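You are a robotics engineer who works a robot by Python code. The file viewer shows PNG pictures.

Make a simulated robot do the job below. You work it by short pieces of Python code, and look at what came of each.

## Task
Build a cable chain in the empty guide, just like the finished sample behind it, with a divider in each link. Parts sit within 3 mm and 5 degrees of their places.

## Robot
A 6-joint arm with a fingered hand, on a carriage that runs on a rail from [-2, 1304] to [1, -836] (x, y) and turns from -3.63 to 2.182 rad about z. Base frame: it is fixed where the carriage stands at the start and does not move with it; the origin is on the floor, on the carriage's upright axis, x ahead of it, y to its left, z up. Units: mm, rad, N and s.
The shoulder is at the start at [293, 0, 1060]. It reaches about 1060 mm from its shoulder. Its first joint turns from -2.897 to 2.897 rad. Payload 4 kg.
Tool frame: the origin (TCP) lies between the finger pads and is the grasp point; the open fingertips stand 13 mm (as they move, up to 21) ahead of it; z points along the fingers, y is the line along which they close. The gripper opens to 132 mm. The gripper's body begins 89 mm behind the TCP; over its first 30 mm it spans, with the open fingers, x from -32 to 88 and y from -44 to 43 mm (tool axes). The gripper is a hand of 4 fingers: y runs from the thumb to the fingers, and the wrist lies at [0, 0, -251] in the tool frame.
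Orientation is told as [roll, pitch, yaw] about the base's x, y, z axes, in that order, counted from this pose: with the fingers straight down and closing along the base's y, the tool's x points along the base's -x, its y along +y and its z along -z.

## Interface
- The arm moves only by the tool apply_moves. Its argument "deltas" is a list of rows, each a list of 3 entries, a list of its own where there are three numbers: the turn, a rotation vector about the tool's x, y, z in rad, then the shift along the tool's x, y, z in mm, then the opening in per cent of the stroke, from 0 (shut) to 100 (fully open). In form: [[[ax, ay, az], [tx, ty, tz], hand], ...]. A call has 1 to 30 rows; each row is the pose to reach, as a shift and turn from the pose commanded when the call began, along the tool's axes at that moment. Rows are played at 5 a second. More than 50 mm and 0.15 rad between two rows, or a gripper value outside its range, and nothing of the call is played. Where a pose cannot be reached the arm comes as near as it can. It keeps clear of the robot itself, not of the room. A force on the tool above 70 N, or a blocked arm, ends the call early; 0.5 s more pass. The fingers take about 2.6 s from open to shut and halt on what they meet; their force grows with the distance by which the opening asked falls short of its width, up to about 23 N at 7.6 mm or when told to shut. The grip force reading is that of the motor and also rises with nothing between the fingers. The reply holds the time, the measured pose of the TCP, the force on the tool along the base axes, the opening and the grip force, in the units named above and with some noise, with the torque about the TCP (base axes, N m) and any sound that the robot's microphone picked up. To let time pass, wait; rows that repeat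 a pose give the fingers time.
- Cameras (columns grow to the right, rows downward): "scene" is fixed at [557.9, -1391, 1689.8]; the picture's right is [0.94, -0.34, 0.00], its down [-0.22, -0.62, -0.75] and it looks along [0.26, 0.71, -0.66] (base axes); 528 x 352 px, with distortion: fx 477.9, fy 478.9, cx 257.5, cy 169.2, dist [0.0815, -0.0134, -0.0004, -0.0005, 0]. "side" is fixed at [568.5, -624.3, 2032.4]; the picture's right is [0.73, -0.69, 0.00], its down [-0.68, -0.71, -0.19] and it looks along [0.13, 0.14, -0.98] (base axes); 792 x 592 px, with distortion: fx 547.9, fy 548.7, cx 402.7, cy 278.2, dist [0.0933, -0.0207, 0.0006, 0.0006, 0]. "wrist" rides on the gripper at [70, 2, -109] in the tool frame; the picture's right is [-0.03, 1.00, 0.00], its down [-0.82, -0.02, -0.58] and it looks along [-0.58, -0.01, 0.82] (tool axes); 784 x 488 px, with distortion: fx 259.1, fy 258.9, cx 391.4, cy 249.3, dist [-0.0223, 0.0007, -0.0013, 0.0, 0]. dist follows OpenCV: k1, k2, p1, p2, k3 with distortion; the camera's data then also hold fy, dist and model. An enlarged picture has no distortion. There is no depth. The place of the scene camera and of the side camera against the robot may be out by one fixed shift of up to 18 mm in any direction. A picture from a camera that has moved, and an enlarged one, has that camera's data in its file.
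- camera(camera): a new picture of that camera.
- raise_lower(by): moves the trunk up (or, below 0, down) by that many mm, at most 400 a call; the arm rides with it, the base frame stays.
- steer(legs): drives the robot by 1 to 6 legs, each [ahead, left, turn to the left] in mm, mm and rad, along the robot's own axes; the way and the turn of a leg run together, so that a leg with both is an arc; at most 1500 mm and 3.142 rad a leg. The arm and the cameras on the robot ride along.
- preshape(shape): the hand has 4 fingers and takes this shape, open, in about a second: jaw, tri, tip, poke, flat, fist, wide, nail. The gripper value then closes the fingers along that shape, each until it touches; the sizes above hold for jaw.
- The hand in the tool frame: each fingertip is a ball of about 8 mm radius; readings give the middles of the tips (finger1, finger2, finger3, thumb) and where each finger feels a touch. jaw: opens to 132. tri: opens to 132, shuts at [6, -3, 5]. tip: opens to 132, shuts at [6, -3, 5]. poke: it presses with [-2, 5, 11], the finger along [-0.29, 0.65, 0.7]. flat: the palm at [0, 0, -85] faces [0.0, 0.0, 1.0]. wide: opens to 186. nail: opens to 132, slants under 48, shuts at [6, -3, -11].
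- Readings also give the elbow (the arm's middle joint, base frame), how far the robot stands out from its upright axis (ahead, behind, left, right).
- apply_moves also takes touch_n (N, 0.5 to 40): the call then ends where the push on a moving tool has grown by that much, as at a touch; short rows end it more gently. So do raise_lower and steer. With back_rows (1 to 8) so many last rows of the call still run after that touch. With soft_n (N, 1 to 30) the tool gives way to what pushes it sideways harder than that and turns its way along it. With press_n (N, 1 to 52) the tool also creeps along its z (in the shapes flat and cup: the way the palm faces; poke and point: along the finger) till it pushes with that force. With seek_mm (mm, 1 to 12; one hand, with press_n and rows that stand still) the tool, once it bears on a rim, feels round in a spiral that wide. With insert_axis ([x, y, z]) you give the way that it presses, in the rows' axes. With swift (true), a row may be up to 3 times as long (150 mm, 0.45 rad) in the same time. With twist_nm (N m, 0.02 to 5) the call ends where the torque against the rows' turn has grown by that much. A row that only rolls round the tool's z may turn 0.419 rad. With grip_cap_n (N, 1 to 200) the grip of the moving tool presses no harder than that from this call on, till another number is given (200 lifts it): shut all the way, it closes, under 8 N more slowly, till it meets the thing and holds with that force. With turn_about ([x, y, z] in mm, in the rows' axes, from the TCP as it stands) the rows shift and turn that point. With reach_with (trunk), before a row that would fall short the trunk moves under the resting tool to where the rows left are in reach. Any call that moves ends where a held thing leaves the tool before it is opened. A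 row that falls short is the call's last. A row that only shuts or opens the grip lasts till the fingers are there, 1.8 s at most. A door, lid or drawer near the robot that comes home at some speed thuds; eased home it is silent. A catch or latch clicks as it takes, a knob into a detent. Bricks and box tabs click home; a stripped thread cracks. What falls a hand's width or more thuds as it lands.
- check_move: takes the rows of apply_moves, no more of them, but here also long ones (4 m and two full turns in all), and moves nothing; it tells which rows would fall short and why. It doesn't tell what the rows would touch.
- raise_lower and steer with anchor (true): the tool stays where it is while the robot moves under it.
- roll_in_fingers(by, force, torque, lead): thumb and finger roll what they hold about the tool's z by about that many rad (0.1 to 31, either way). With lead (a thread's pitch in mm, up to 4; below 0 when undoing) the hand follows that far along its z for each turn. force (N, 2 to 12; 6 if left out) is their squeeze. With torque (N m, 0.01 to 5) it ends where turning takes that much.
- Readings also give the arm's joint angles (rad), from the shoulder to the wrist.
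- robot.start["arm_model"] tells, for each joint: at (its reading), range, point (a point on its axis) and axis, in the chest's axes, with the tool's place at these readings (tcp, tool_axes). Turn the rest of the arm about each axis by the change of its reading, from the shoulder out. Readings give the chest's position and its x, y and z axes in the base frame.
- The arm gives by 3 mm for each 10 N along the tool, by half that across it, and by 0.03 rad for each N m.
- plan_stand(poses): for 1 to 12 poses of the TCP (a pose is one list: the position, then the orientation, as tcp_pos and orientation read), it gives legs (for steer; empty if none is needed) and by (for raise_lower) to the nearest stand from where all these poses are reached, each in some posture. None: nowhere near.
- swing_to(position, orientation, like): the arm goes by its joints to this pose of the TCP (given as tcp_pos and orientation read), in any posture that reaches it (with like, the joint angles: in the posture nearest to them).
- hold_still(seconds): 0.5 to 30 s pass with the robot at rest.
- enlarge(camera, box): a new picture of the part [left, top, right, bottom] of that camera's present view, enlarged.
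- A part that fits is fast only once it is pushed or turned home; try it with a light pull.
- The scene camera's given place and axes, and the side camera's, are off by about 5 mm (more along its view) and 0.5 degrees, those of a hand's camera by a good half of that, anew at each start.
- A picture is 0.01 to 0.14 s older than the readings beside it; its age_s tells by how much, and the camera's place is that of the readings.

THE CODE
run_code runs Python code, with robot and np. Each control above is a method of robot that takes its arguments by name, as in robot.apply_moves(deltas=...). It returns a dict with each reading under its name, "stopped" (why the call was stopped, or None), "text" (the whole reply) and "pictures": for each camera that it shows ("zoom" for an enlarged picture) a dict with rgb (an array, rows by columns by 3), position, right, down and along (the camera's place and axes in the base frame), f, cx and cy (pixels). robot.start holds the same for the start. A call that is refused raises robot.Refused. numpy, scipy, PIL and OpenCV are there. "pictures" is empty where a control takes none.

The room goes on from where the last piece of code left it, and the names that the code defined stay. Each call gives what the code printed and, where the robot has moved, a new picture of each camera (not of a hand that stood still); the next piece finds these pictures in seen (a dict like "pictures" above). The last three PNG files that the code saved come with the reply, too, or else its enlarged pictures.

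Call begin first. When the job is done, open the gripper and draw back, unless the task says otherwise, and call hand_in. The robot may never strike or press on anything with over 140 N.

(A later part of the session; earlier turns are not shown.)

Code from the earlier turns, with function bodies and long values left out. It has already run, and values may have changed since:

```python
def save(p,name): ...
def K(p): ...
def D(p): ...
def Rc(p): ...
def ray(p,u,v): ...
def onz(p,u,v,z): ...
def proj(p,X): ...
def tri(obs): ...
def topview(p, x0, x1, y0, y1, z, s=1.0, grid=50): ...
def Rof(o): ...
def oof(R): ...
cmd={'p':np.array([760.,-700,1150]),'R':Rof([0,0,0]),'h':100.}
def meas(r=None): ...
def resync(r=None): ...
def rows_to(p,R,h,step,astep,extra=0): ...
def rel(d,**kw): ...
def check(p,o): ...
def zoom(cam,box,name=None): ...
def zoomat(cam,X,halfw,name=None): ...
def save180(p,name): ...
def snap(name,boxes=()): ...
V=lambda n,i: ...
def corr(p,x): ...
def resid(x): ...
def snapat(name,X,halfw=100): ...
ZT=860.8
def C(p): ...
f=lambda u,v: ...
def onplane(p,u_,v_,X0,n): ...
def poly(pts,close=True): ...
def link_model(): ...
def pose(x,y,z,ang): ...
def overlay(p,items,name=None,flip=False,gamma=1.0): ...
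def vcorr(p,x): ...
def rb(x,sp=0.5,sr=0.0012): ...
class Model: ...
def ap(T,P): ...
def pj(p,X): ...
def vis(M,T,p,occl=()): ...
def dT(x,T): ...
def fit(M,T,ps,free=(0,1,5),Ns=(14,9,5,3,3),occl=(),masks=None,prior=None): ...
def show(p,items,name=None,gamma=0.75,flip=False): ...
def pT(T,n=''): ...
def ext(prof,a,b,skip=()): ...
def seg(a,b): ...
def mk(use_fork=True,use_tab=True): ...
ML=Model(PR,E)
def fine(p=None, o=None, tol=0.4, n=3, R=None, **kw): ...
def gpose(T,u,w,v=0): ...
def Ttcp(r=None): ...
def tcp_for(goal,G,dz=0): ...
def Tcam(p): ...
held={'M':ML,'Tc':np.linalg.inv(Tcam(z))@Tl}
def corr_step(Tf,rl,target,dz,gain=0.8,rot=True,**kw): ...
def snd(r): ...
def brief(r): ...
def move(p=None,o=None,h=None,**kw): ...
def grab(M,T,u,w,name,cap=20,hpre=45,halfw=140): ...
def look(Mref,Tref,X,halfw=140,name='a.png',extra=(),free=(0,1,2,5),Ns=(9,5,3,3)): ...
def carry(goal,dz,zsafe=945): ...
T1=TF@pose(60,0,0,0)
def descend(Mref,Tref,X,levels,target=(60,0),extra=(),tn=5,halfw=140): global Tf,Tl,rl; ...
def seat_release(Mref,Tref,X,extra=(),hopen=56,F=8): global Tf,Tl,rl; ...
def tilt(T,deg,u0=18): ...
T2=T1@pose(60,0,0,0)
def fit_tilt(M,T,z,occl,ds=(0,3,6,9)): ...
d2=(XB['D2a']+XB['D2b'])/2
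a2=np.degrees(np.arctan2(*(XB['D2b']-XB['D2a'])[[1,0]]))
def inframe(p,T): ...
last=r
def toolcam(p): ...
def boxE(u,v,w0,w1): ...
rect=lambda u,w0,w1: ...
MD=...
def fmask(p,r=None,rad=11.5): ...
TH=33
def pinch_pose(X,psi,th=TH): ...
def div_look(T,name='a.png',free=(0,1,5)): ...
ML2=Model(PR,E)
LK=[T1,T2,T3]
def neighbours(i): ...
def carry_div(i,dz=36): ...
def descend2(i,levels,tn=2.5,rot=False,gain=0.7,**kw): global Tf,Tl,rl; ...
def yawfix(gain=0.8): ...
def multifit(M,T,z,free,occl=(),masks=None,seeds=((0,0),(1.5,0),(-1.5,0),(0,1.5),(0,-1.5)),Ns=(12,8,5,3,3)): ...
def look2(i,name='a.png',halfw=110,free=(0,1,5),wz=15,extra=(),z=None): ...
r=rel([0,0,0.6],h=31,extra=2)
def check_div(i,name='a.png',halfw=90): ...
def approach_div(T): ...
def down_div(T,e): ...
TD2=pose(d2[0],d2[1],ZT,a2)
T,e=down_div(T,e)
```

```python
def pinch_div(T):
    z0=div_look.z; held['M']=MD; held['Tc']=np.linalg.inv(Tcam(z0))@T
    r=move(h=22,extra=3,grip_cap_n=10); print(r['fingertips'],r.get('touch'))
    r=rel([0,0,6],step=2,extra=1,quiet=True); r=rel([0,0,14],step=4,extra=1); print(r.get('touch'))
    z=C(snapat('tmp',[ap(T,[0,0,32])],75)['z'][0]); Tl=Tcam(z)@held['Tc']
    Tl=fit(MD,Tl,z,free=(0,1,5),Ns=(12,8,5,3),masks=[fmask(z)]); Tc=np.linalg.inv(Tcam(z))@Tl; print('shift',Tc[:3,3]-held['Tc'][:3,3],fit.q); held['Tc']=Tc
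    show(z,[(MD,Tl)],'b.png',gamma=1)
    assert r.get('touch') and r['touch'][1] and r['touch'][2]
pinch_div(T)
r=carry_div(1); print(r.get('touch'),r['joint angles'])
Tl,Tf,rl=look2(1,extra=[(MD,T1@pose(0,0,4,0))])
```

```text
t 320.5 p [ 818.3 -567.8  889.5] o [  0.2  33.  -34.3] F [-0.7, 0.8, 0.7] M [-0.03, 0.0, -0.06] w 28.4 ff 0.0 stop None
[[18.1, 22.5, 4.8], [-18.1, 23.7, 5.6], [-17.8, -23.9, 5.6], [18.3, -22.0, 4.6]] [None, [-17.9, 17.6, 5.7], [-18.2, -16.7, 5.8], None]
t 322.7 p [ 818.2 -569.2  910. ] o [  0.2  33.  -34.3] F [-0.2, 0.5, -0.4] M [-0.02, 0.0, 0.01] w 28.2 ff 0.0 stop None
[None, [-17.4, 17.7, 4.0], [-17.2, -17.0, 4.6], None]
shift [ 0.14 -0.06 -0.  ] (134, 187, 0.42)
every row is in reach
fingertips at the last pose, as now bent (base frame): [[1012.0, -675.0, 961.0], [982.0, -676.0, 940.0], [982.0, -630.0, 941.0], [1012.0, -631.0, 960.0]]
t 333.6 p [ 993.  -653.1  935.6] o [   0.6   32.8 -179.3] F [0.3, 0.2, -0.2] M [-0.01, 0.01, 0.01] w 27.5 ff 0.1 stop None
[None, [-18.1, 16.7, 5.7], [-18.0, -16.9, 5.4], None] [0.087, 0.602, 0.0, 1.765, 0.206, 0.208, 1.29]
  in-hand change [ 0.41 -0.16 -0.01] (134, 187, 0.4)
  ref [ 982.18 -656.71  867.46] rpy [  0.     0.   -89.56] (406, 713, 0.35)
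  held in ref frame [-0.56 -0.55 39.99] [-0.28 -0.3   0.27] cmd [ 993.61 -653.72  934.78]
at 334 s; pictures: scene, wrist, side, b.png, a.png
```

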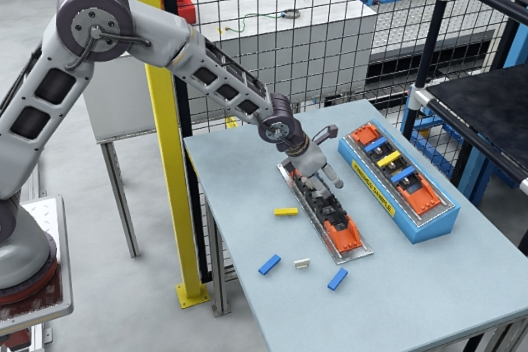

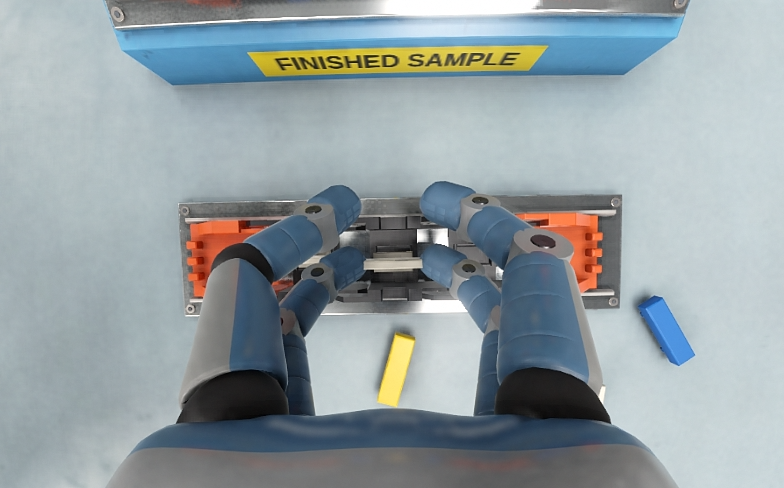

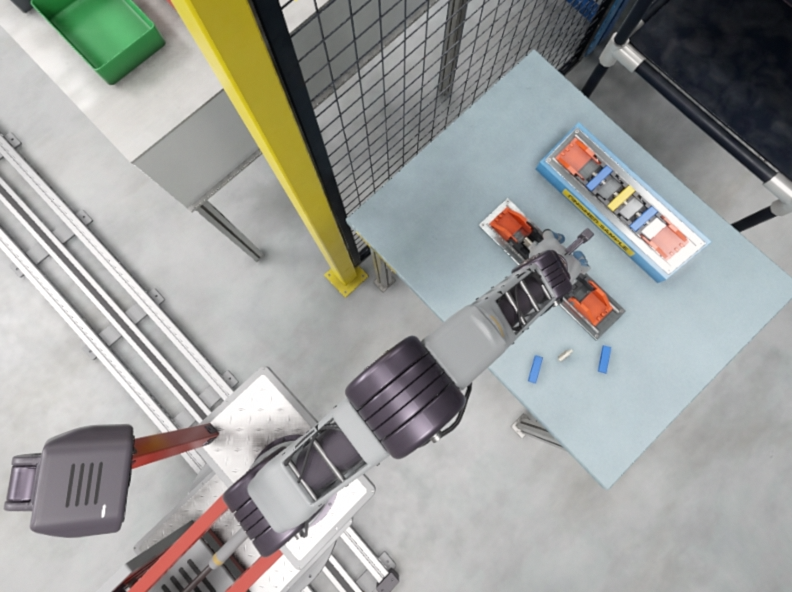

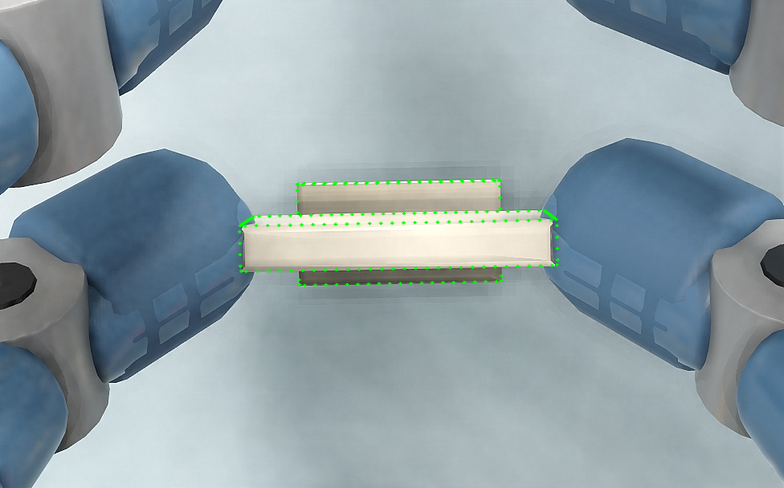

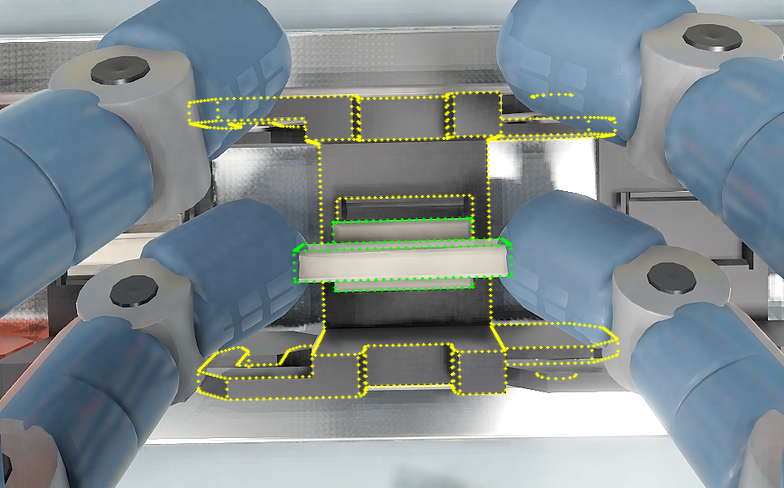

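```python
def insert_div(i):
    global Tl,Tf,rl
    ok=descend2(i,[24,14,10],gain=0.6)
    if not ok: return False
    for k in range(5):
        if abs(rl[0,3])<0.6 and abs(rl[1,3])<0.6: break
        corr_step(Tf,rl,(0,0),min(0,8.8-rl[2,3]),gain=0.55,rot=False,step=1); Tl,Tf,rl=look2(i)
    if not descend2(i,[6],gain=0.4): return False
    return descend2(i,[3.5],gain=0.5)
print(insert_div(1))
```

```text
t 336.4 p [ 992.8 -654.1  919.7] o [   0.6   32.8 -179.3] F [-0.1, -0.7, -1.1] M [0.0, -0.01, 0.01] w 28.3 ff 0.1 stop None
  touch [None, [-17.8, 17.9, 4.5], [-18.1, -16.2, 4.8], None]
  in-hand change [-0.29  0.33  0.02] (133, 187, 0.46)
  ref [ 981.69 -655.47  866.75] rpy [  0.     0.   -89.62] (393, 733, 0.36)
  held in ref frame [-0.08 -0.56 24.01] [-0.33 -0.24 -0.18] cmd [ 993.71 -654.06  918.98]
t 338.5 p [ 994.  -654.8  908.7] o [   0.6   32.8 -179.3] F [0.5, -0.1, 0.0] M [0.01, 0.0, -0.01] w 28.2 ff 0.1 stop None
  touch [None, [-17.9, 17.4, 5.1], [-18.0, -17.1, 4.8], None]
  in-hand change [ 0.06 -0.02 -0.  ] (135, 187, 0.44)
  ref [ 982.23 -654.51  867.63] rpy [  0.     0.   -89.61] (420, 766, 0.36)
  held in ref frame [-0.27  0.53 13.01] [-0.26 -0.23 -0.06] cmd [ 994.04 -654.25  908.91]
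t 339.9 p [ 993.4 -653.3  906.4] o [   0.6   32.8 -179.3] F [0.5, -0.8, -1.1] M [0.02, 0.0, -0.02] w 28.1 ff 0.1 stop None
  touch [None, [-18.8, 17.1, 5.2], [-17.6, -16.7, 4.6], None]
  in-hand change [ 0.29 -0.11 -0.01] (134, 187, 0.47)
  ref [ 981.04 -656.02  867.98] rpy [  0.     0.   -89.63] (408, 738, 0.41)
  held in ref frame [-0.35 -0.38 10.57] [-0.27 -0.25  0.29] cmd [ 993.66 -654.19  906.  ]
t 341.7 p [ 993.9 -653.3  900.8] o [   0.6   32.8 -179.3] F [-0.2, 0.5, -0.4] M [-0.01, 0.01, -0.02] w 27.9 ff 0.0 stop None
  touch [None, [-17.8, 17.4, 4.4], [-17.7, -17.3, 4.2], None]
  in-hand change [-0.19 -0.35 -0.01] (135, 187, 0.52)
  ref [ 981.52 -654.96  867.1 ] rpy [  0.     0.   -89.59] (401, 748, 0.41)
  held in ref frame [-0.41 -0.38  5.84] [-0.22 -0.28 -0.07] cmd [ 993.83 -654.12  901.31]
t 342.9 p [ 993.9 -654.9  899.7] o [   0.6   32.9 -179.3] F [1.1, 0.3, 0.3] M [0.02, -0.03, 0.03] w 28.2 ff 0.0 stop None
  touch [None, [-17.7, 17.6, 4.9], [-18.0, -17.4, 4.9], [12.1, -22.5, 8.8]]
  in-hand change [-0.16  0.46  0.02] (136, 187, 0.44)
  ref [ 980.68 -655.33  867.05] rpy [  0.     0.   -89.49] (414, 719, 0.38)
  held in ref frame [0.35 0.35 4.68] [-0.2  -0.13  0.44] cmd [ 994.   -654.44  899.11]
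True
at 343 s; pictures: scene, wrist, side, a.png
```

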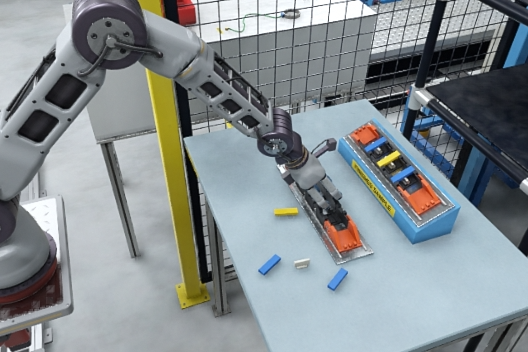

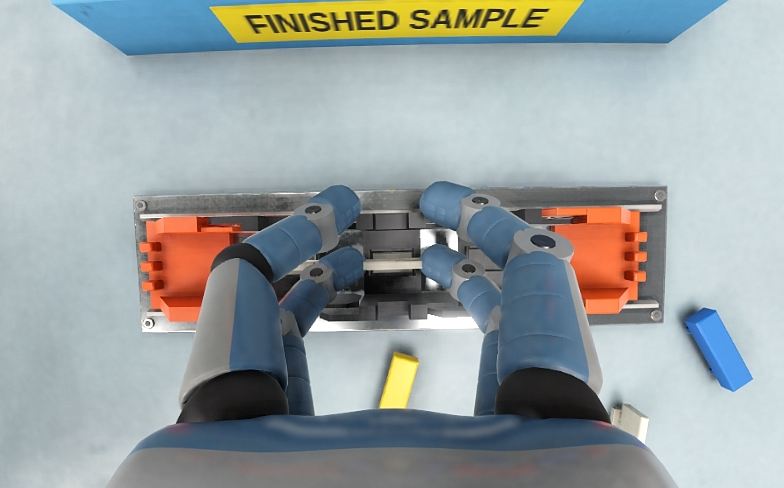

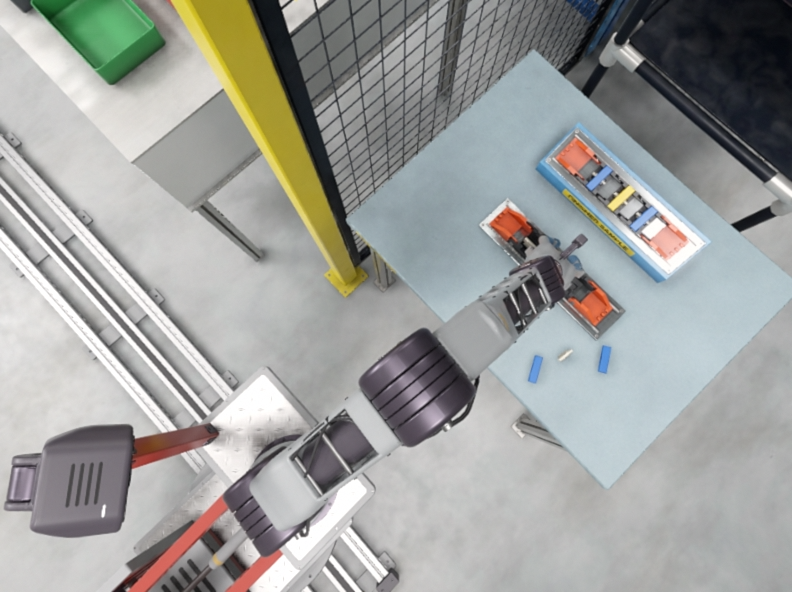

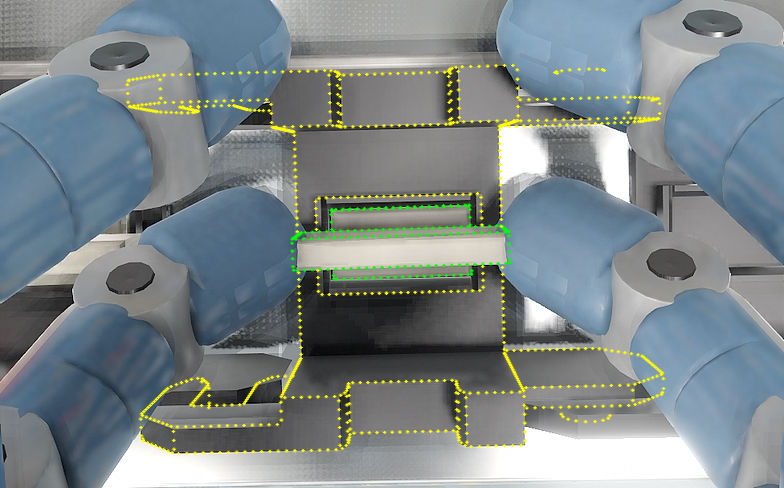

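```python
def release_div(i):
    r=rel([0,0,0.6],h=30,extra=2); print(r.get('touch'))
    rel([0,0,10],step=2,quiet=True); rel([0,0,25],step=6,extra=1,quiet=True); check_div(i,'b.png')
release_div(1)
g=C(V('G2',-1)); a=onz(g,150,124,ZT+18); b=onz(g,217,127,ZT+18); print(a,b,np.linalg.norm(a-b))
m=(a+b)/2; TD3=pose(m[0],m[1],ZT,np.degrees(np.arctan2(*(b-a)[[1,0]])))
TD3=fit(MD,TD3,g,free=(0,1,5),Ns=(4,3,2)); pT(TD3)
T,e=approach_div(TD3)
```

```text
t 344.2 p [ 993.1 -654.7  900. ] o [   0.5   32.8 -179.3] F [-0.1, 0.3, 0.4] M [-0.01, -0.03, -0.01] w 40.0 ff 0.1 stop None
None
link [ 981.04 -655.54  866.68] rpy [  0.     0.   -89.39] (527, 745, 0.36)
divider in link [0.14 0.56 6.87] rpy [ 0.    0.   -0.08] (159, 189, 0.26)
[ 847.77 -808.14  878.8 ] [ 885.53 -811.19  878.8 ] 37.87649625985043
 [ 864.04 -809.83  860.8 ] rpy [ 0.   0.  -5.9] (198, 198, 0.24)
every row is in reach
fingertips at the last pose, as now bent (base frame): [[897.0, -783.0, 964.0], [893.0, -812.0, 944.0], [834.0, -806.0, 944.0], [837.0, -775.0, 965.0]]
t 352.9 p [ 863.4 -797.8  912.9] o [  0.1  33.3 -96. ] F [-1.2, 0.4, -0.3] M [0.01, -0.01, 0.0] w 45.1 ff 0.1 stop None
[0.538, 0.787, 0.0, 1.471, 0.564, 1.21, -0.719]
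 div [ 863.66 -809.54  860.8 ] rpy [ 0.    0.   -5.96] (155, 189, 0.55)
  target-pinch in divider axes [  1.03  -0.3  -23.42] yaw err 0.0163526836962564
at 353 s; pictures: scene, wrist, side, b.png, a.png
```

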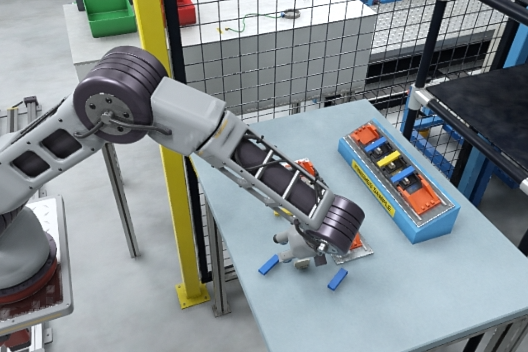

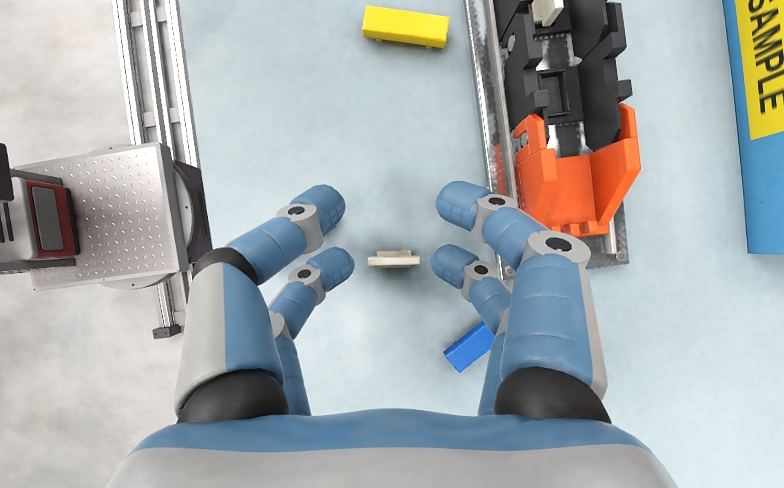

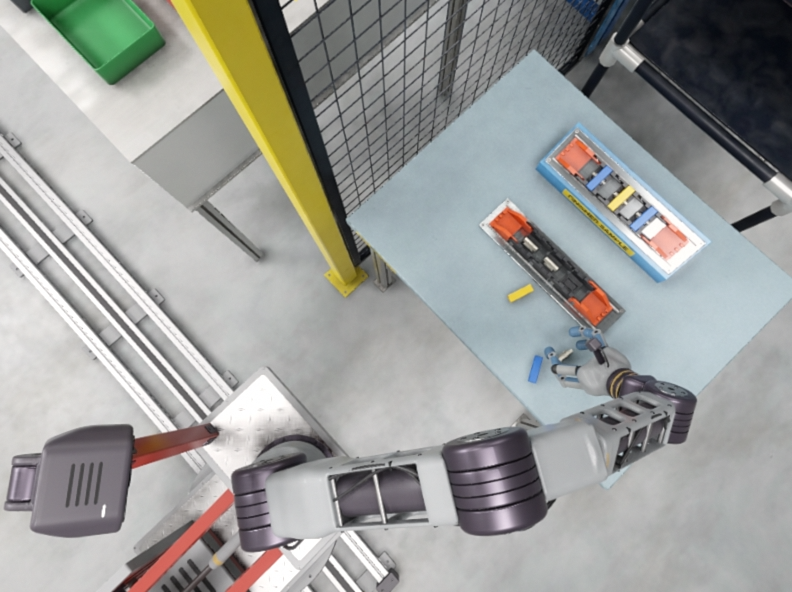

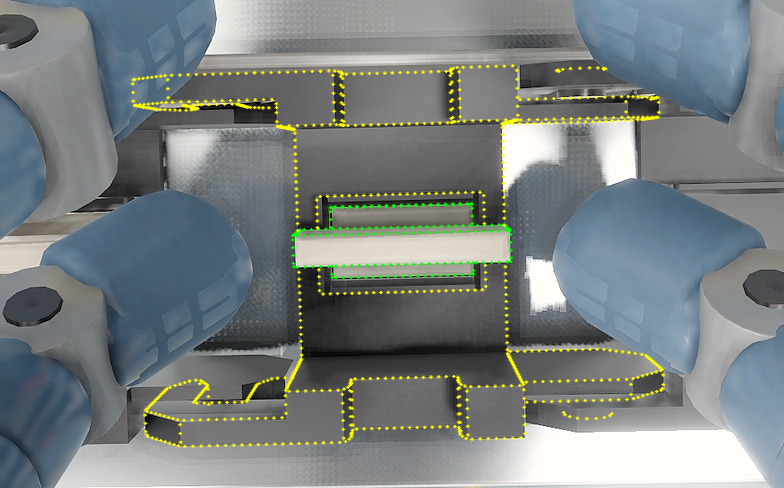

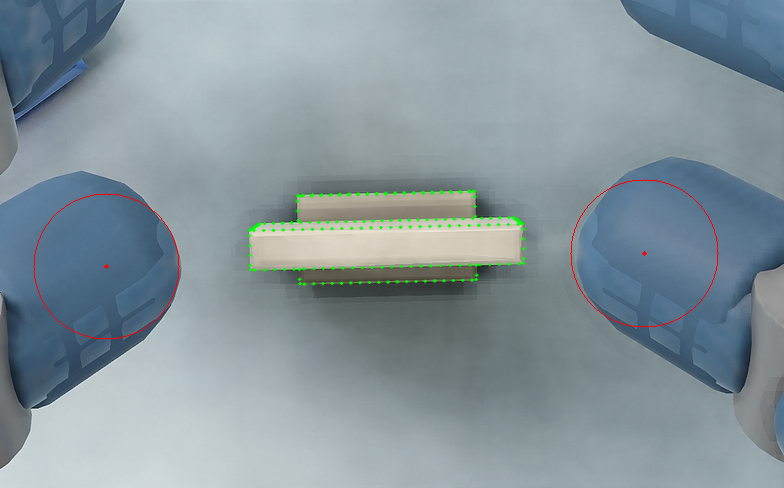

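```python
T,e=down_div(T,e)
el=T[:3,:3].T@e; assert abs(el[1])<0.7 and abs(el[2])<1.6
pinch_div(T)
r=carry_div(2); print(r.get('touch'),r['joint angles'])
Tl,Tf,rl=look2(2,extra=[(MD,T2@pose(0,0,4,0))])
```

```text
t 354.7 p [ 864.3 -796.9  896.4] o [  0.1  33.3 -96. ] F [-0.1, 0.3, -0.3] M [-0.03, 0.04, 0.02] w 45.1 ff 0.0 stop None
 div [ 864.08 -809.19  860.8 ] rpy [ 0.    0.   -5.86] (158, 189, 0.52)
  target-pinch in divider axes [ 0.68  0.03 -7.12] yaw err -0.02816602788849042
t 356.3 p [ 866.7 -795.9  888.6] o [  0.1  33.3 -96. ] F [-0.3, -0.4, 0.2] M [-0.02, -0.01, 0.01] w 45.1 ff 0.0 stop None
 div [ 864.53 -808.95  860.8 ] rpy [ 0.    0.   -5.96] (157, 187, 0.57)
  target-pinch in divider axes [-1.12 -1.61  0.97] yaw err 0.018560427414082876
t 357.2 p [ 865.1 -796.3  890. ] o [  0.1  33.3 -96. ] F [0.0, -0.1, 0.6] M [-0.02, 0.01, 0.01] w 45.1 ff 0.1 stop None
 div [ 863.85 -809.77  860.8 ] rpy [ 0.    0.   -5.97] (156, 187, 0.57)
  target-pinch in divider axes [-0.72 -0.17 -0.13] yaw err 0.042119447254246066
t 359.3 p [ 865.1 -796.4  890.3] o [  0.1  33.3 -96. ] F [0.0, 0.1, 1.2] M [0.02, 0.03, 0.01] w 27.6 ff 0.0 stop None
[[17.6, 21.8, 4.6], [-18.0, 24.2, 6.5], [-18.0, -23.3, 5.8], [18.8, -22.4, 5.9]] [None, [-18.2, 17.1, 5.4], [-17.4, -17.0, 6.4], None]
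t 361.5 p [ 863.7 -797.3  910.2] o [  0.1  33.3 -96. ] F [-0.6, 0.2, -0.5] M [0.04, 0.03, 0.02] w 27.9 ff 0.1 stop None
[None, [-17.9, 17.0, 4.7], [-18.2, -16.6, 5.4], None]
shift [ 1.09 -0.14 -0.02] (136, 187, 0.51)
every row is in reach
fingertips at the last pose, as now bent (base frame): [[1012.0, -736.0, 961.0], [982.0, -737.0, 941.0], [982.0, -691.0, 941.0], [1014.0, -692.0, 960.0]]
t 368.9 p [ 993.9 -713.6  935.3] o [  0.1  33.3 179.8] F [0.3, -0.4, -0.5] M [-0.04, 0.01, 0.02] w 27.9 ff 0.0 stop None
[None, [-18.9, 16.8, 5.4], [-18.3, -16.8, 4.8], None] [0.194, 0.614, 0.0, 1.742, 0.449, 0.23, 0.979]
  in-hand change [0.07 0.04 0.  ] (136, 187, 0.48)
  ref [ 982.66 -714.93  867.09] rpy [  0.    0.  -89.7] (422, 712, 0.32)
  held in ref frame [-0.08  0.2  39.77] [ 0.22  0.02 -0.36] cmd [ 993.72 -713.82  935.21]
at 369 s; pictures: scene, wrist, side, b.png, a.png
```

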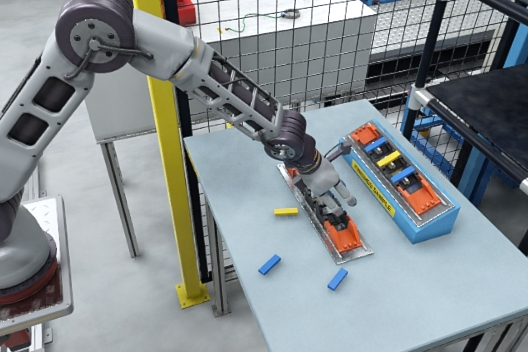

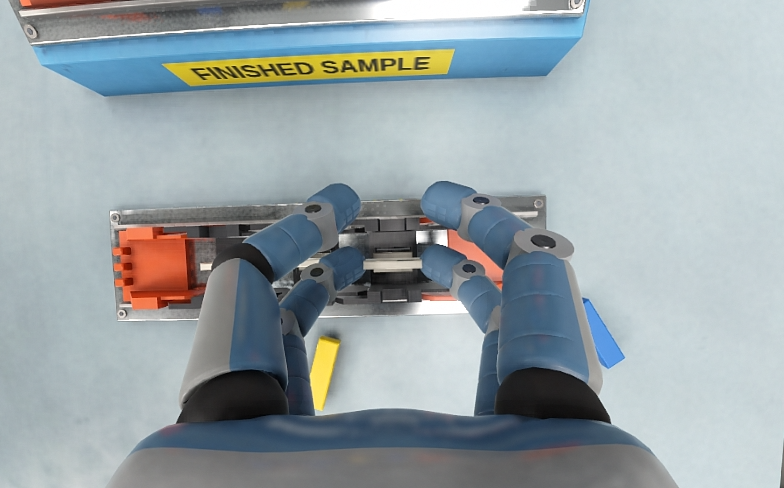

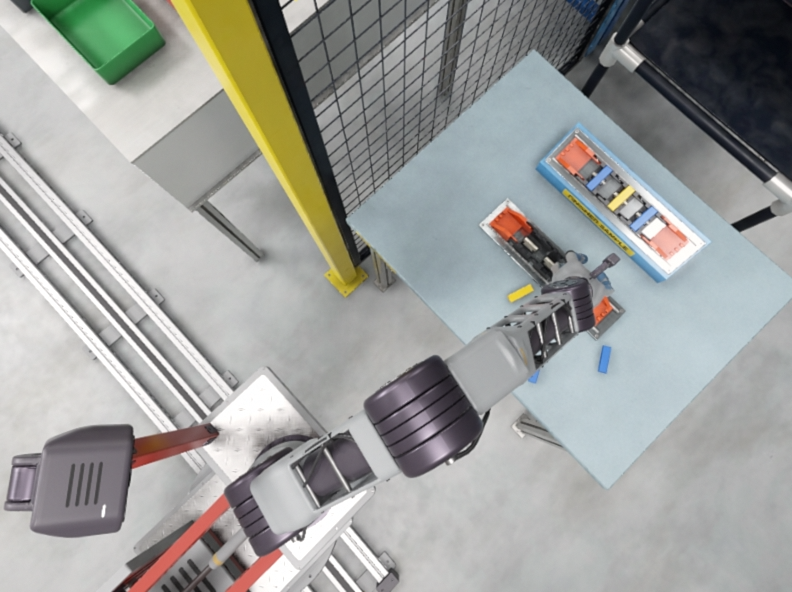

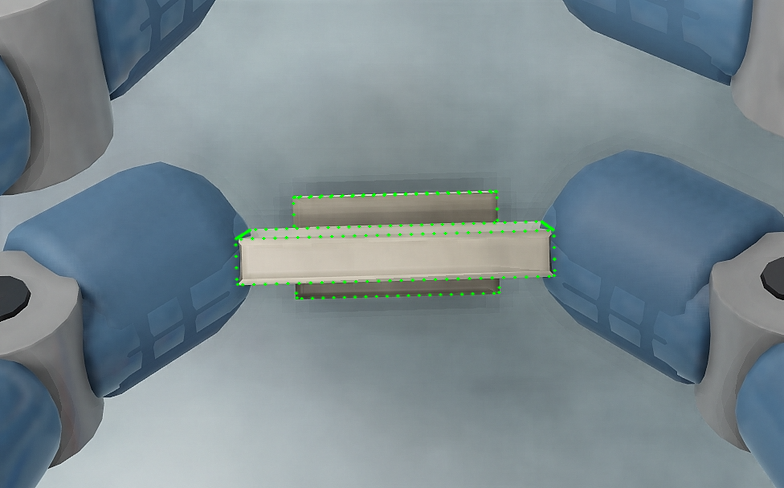

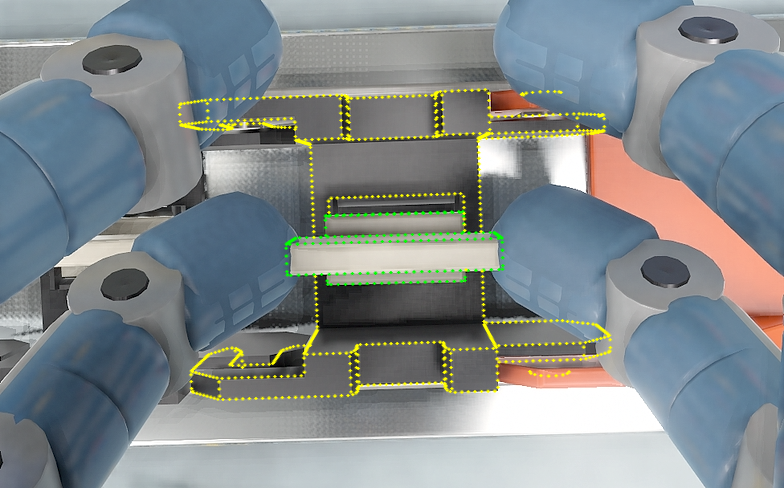

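```python
print(insert_div(2))
```

```text
t 372.0 p [ 991.8 -714.6  919.7] o [  0.1  33.5 179.7] F [0.5, 0.1, -0.1] M [0.0, -0.02, -0.02] w 27.4 ff 0.1 stop None
  touch [None, [-17.4, 16.2, 5.2], [-19.0, -17.8, 5.0], None]
  in-hand change [-0.34 -0.03  0.  ] (136, 187, 0.41)
  ref [ 982.76 -715.45  866.78] rpy [  0.     0.   -89.82] (400, 717, 0.36)
  held in ref frame [ 0.08 -0.99 24.08] [ 0.25 -0.18 -0.6 ] cmd [ 993.24 -714.01  919.49]
t 374.1 p [ 994.7 -714.   908.7] o [  0.1  33.5 179.7] F [-0.6, -0.3, -0.2] M [0.0, -0.02, 0.01] w 28.3 ff 0.1 stop None
  touch [None, [-18.1, 17.5, 5.1], [-18.1, -16.6, 5.5], None]
  in-hand change [0.19 0.29 0.01] (133, 187, 0.43)
  ref [ 980.77 -715.07  867.9 ] rpy [  0.     0.   -89.65] (430, 732, 0.37)
  held in ref frame [-0.25  0.64 13.57] [ 0.22 -0.13 -0.68] cmd [ 994.   -713.97  909.27]
t 375.7 p [ 995.  -714.4  907.3] o [  0.1  33.5 179.7] F [0.4, -0.4, -0.6] M [-0.01, 0.0, 0.01] w 27.6 ff 0.1 stop None
  touch [None, [-17.7, 16.6, 5.4], [-18.1, -17.9, 4.9], None]
  in-hand change [-0.01 -0.27 -0.01] (136, 187, 0.55)
  ref [ 981.47 -715.57  866.61] rpy [  0.     0.   -89.71] (432, 750, 0.42)
  held in ref frame [-0.25  0.91 11.16] [ 0.19 -0.1  -0.17] cmd [ 993.9  -714.18  906.02]
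t 377.0 p [ 994.1 -714.9  904.1] o [  0.1  33.5 179.7] F [-0.7, -0.5, -1.0] M [0.0, -0.03, 0.0] w 27.7 ff 0.1 stop None
  in-hand change [-0.14  0.05  0.  ] (134, 187, 0.35)
  ref [ 981.09 -714.92  867.72] rpy [  0.     0.   -89.77] (405, 737, 0.39)
  held in ref frame [-0.44 -0.1   7.65] [ 0.21 -0.14 -0.68] cmd [ 993.54 -714.43  903.75]
t 378.2 p [ 993.5 -713.1  902.4] o [  0.1  33.5 179.7] F [0.7, 0.3, 0.3] M [-0.01, -0.01, -0.01] w 27.9 ff 0.1 stop None
  touch [None, [-17.4, 16.7, 4.8], [-18.1, -16.2, 4.7], None]
  in-hand change [-0.09  0.07  0.  ] (134, 187, 0.39)
  ref [ 981.59 -715.49  865.5 ] rpy [  0.     0.   -89.72] (398, 740, 0.38)
  held in ref frame [-0.52 -0.13  6.27] [ 0.19 -0.17 -0.31] cmd [ 993.56 -714.31  902.16]
t 379.7 p [ 993.9 -715.1  900.4] o [  0.1  33.5 179.7] F [0.0, -0.2, 0.6] M [-0.01, 0.0, 0.02] w 27.8 ff 0.0 stop None
  touch [None, [-18.1, 16.6, 5.5], [-18.5, -17.0, 4.8], None]
  in-hand change [-0.02 -0.02 -0.  ] (134, 187, 0.44)
  ref [ 982.23 -714.97  866.84] rpy [  0.     0.   -89.82] (401, 759, 0.38)
  held in ref frame [-0.32 -0.21  4.22] [ 0.27 -0.06 -0.73] cmd [ 993.68 -714.67  899.59]
True
at 380 s; pictures: scene, wrist, side, a.png
```

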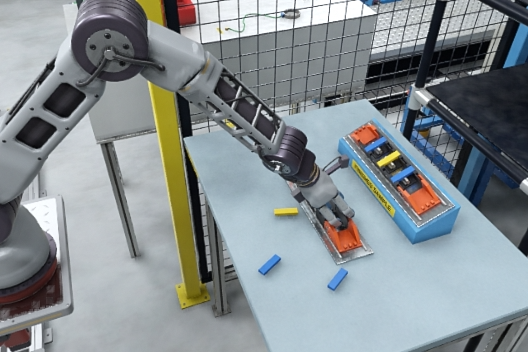

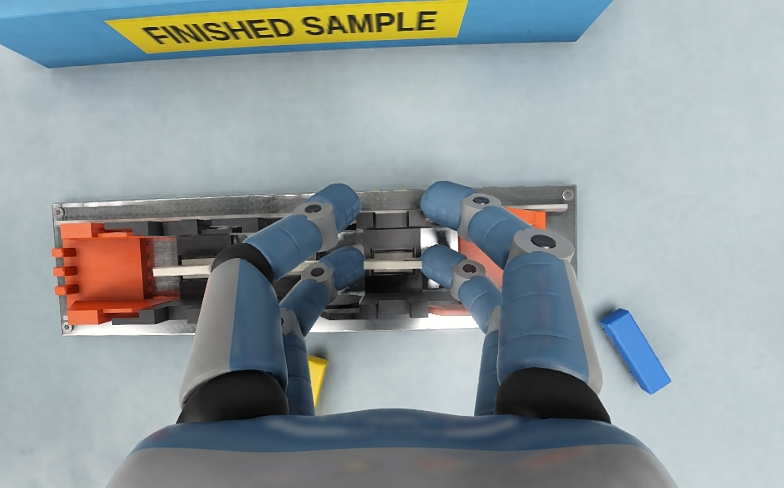

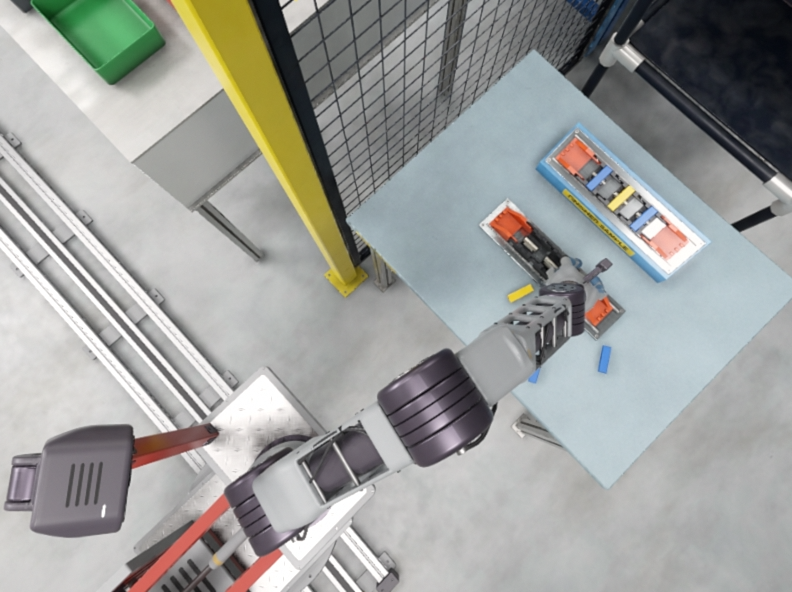

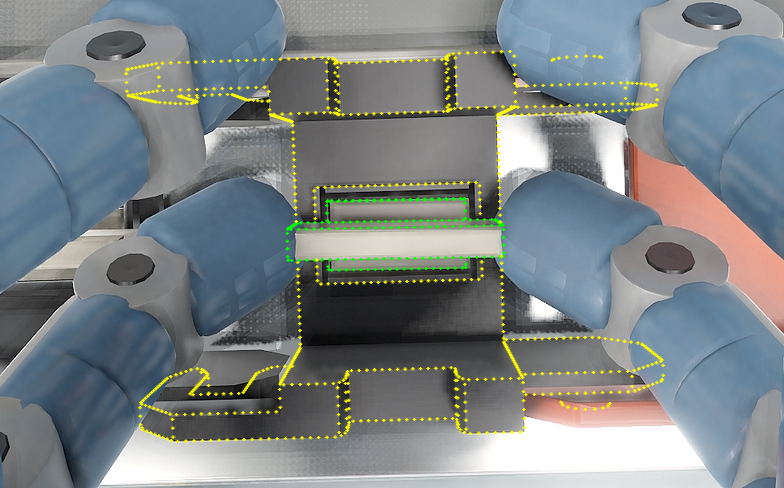

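```python
release_div(2)
rel([0,0,30],quiet=True); move([960,-680,965],[0,10,-100],h=100,quiet=True); move([950,-654,960],[0,0,-30],quiet=True); move([955,-654,935],[0,-18,0],step=8,extra=2)
vw=snapat('chain_side',[ap(t,[0,0,15]) for t in LK],80)
for i in range(3):
    z=C(vw['z'][i]); Td=LK[i]@pose(0,0,4,0); mk_=fmask(z)
    Tf=multifit(ML,LK[i],z,free=(0,1,2,5),occl=[(MD,Td)]+neighbours(i),masks=[mk_]); pT(Tf,'link')
    Td=fit(MD,Tf@pose(0,0,4,0),z,free=(1,2),masks=[mk_],Ns=(14,9,5,3),occl=[(ML,Tf)]); pT(np.linalg.inv(Tf)@Td,'divider in link'); show(z,[(MD,Td),(ML,Tf)],'abc'[i]+'.png',flip=True)
```

```text
t 381.2 p [ 994.  -715.1  900.4] o [  0.1  33.5 179.7] F [0.6, -0.2, -0.2] M [0.04, -0.02, 0.02] w 37.4 ff 0.1 stop None
None
link [ 981.27 -715.95  867.34] rpy [  0.     0.   -89.84] (525, 752, 0.37)
divider in link [0.02 0.3  5.1 ] rpy [ 0.    0.   -0.06] (155, 189, 0.29)
t 391.9 p [ 953.8 -654.2  936.5] o [  0.  -17.8   0.1] F [-0.2, 0.2, 0.3] M [-0.02, 0.02, 0.0] w 132.1 ff 0.0 stop None
link [ 979.38 -595.15  866.94] rpy [  0.    0.  -89.9] (544, 642, 0.4)
divider in link [ 0.02 -0.    3.83] rpy [ 0.  0. -0.] (127, 128, 0.74)
link [ 979.34 -655.34  866.91] rpy [  0.     0.   -90.02] (573, 634, 0.45)
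divider in link [0.25 0.   4.25] rpy [0. 0. 0.] (116, 117, 0.37)
link [ 979.87 -715.65  867.  ] rpy [  0.   0. -90.] (568, 625, 0.4)
divider in link [-0.09 -0.    4.17] rpy [0. 0. 0.] (135, 137, 0.5)
at 392 s; pictures: scene, wrist, side, a.png, b.png, c.png
```

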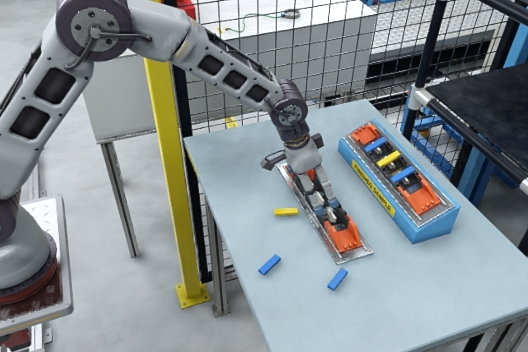

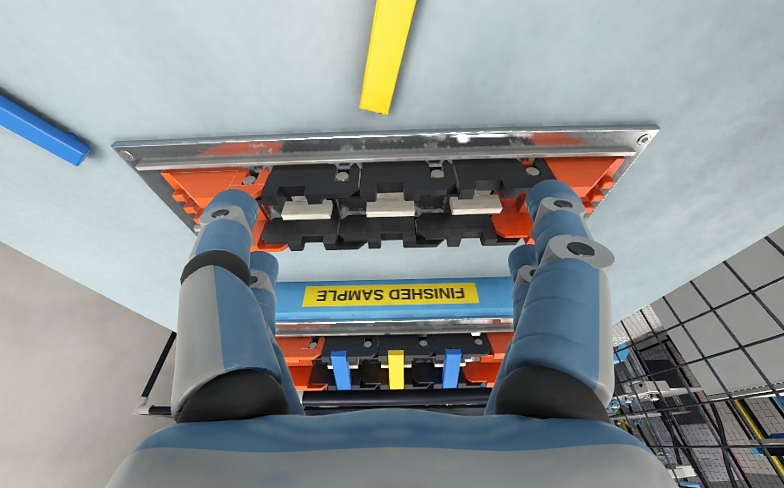

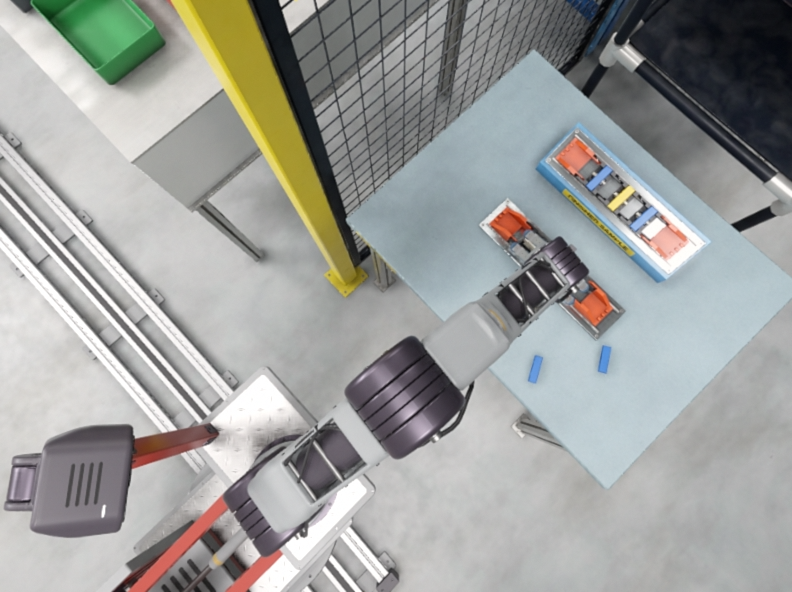

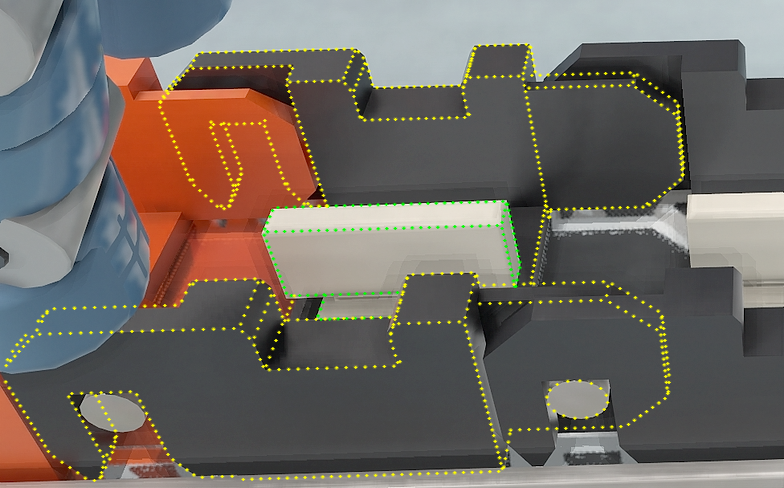

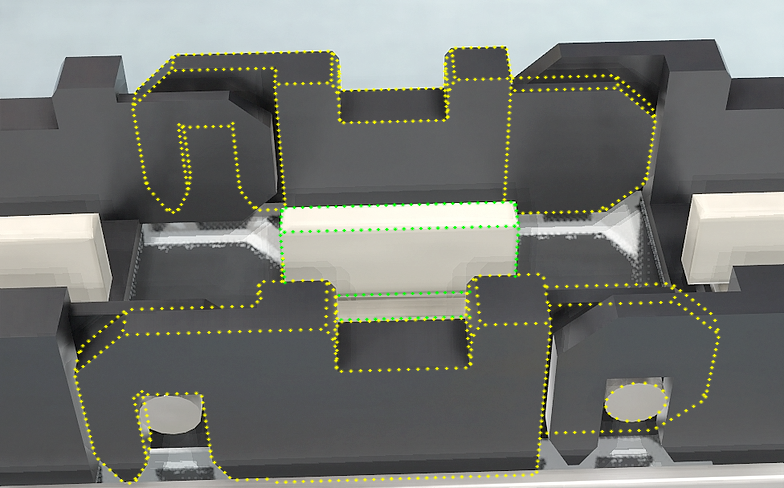

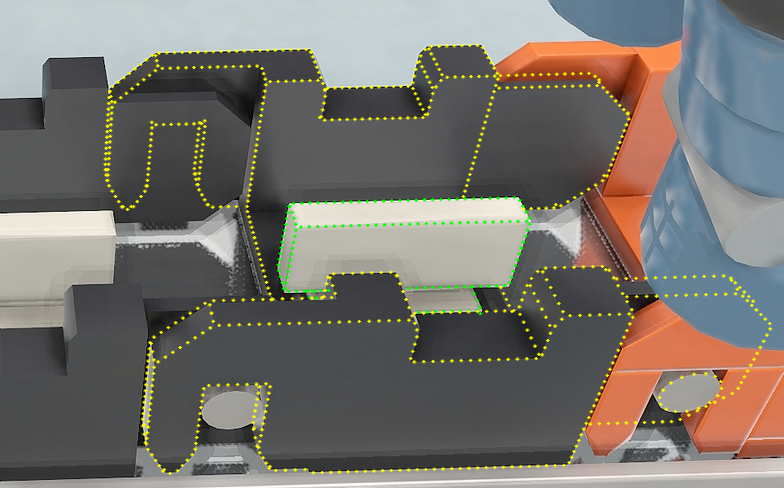

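```python
g=C(V('y70',0)); cs=[onz(g,*a,ZT+11) for a in [(91,281),(372,247),(380,338),(113,365)]]; print(cs)
cY=np.mean(cs,0); dY=(cs[0]+cs[3]-cs[1]-cs[2]); aY=np.degrees(np.arctan2(dY[1],dY[0])); print(cY,aY,np.linalg.norm(dY)/2)
move([930,-654,960],[0,0,0],quiet=True); move([cY[0]-5,cY[1]+15,950],[0,0,aY-90],h=60,quiet=True); move([cY[0]-3,cY[1]+12,915],[0,-40,aY-90],step=10,extra=2)
zYs=C(snapat('Yside',[[cY[0],cY[1],866]],80)['z'][0]); save180(zYs,'a.png')
move([cY[0],cY[1],940],[0,0,aY-90],quiet=True); move([cY[0],cY[1],940],[0,0,aY],quiet=True); move([cY[0]-10,cY[1],915],[0,-25,aY],step=10,extra=2)
zYe=C(snapat('Yend',[[cY[0],cY[1],866]],66)['z'][0]); save180(zYe,'b.png')
```

```text
[array([ 916.1, -670.8,  871.8]), array([ 862.45, -655.79,  871.8 ]), array([ 867.12, -640.18,  871.8 ]), array([ 920.92, -655.91,  871.8 ])]
[ 891.65 -655.67  871.8 ] -15.962301560021784 55.882157794738575
t 398.4 p [ 889.7 -644.2  915.6] o [   0.2  -39.9 -106.4] F [0.6, -0.3, 0.3] M [0.01, 0.02, 0.03] w 78.6 ff 0.1 stop None
t 404.5 p [ 882.  -655.9  913.6] o [  0.1 -25.  -16. ] F [0.6, 0.0, 0.7] M [0.03, 0.03, 0.02] w 78.6 ff 0.0 stop None
at 405 s; pictures: scene, wrist, side, a.png, b.png
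```

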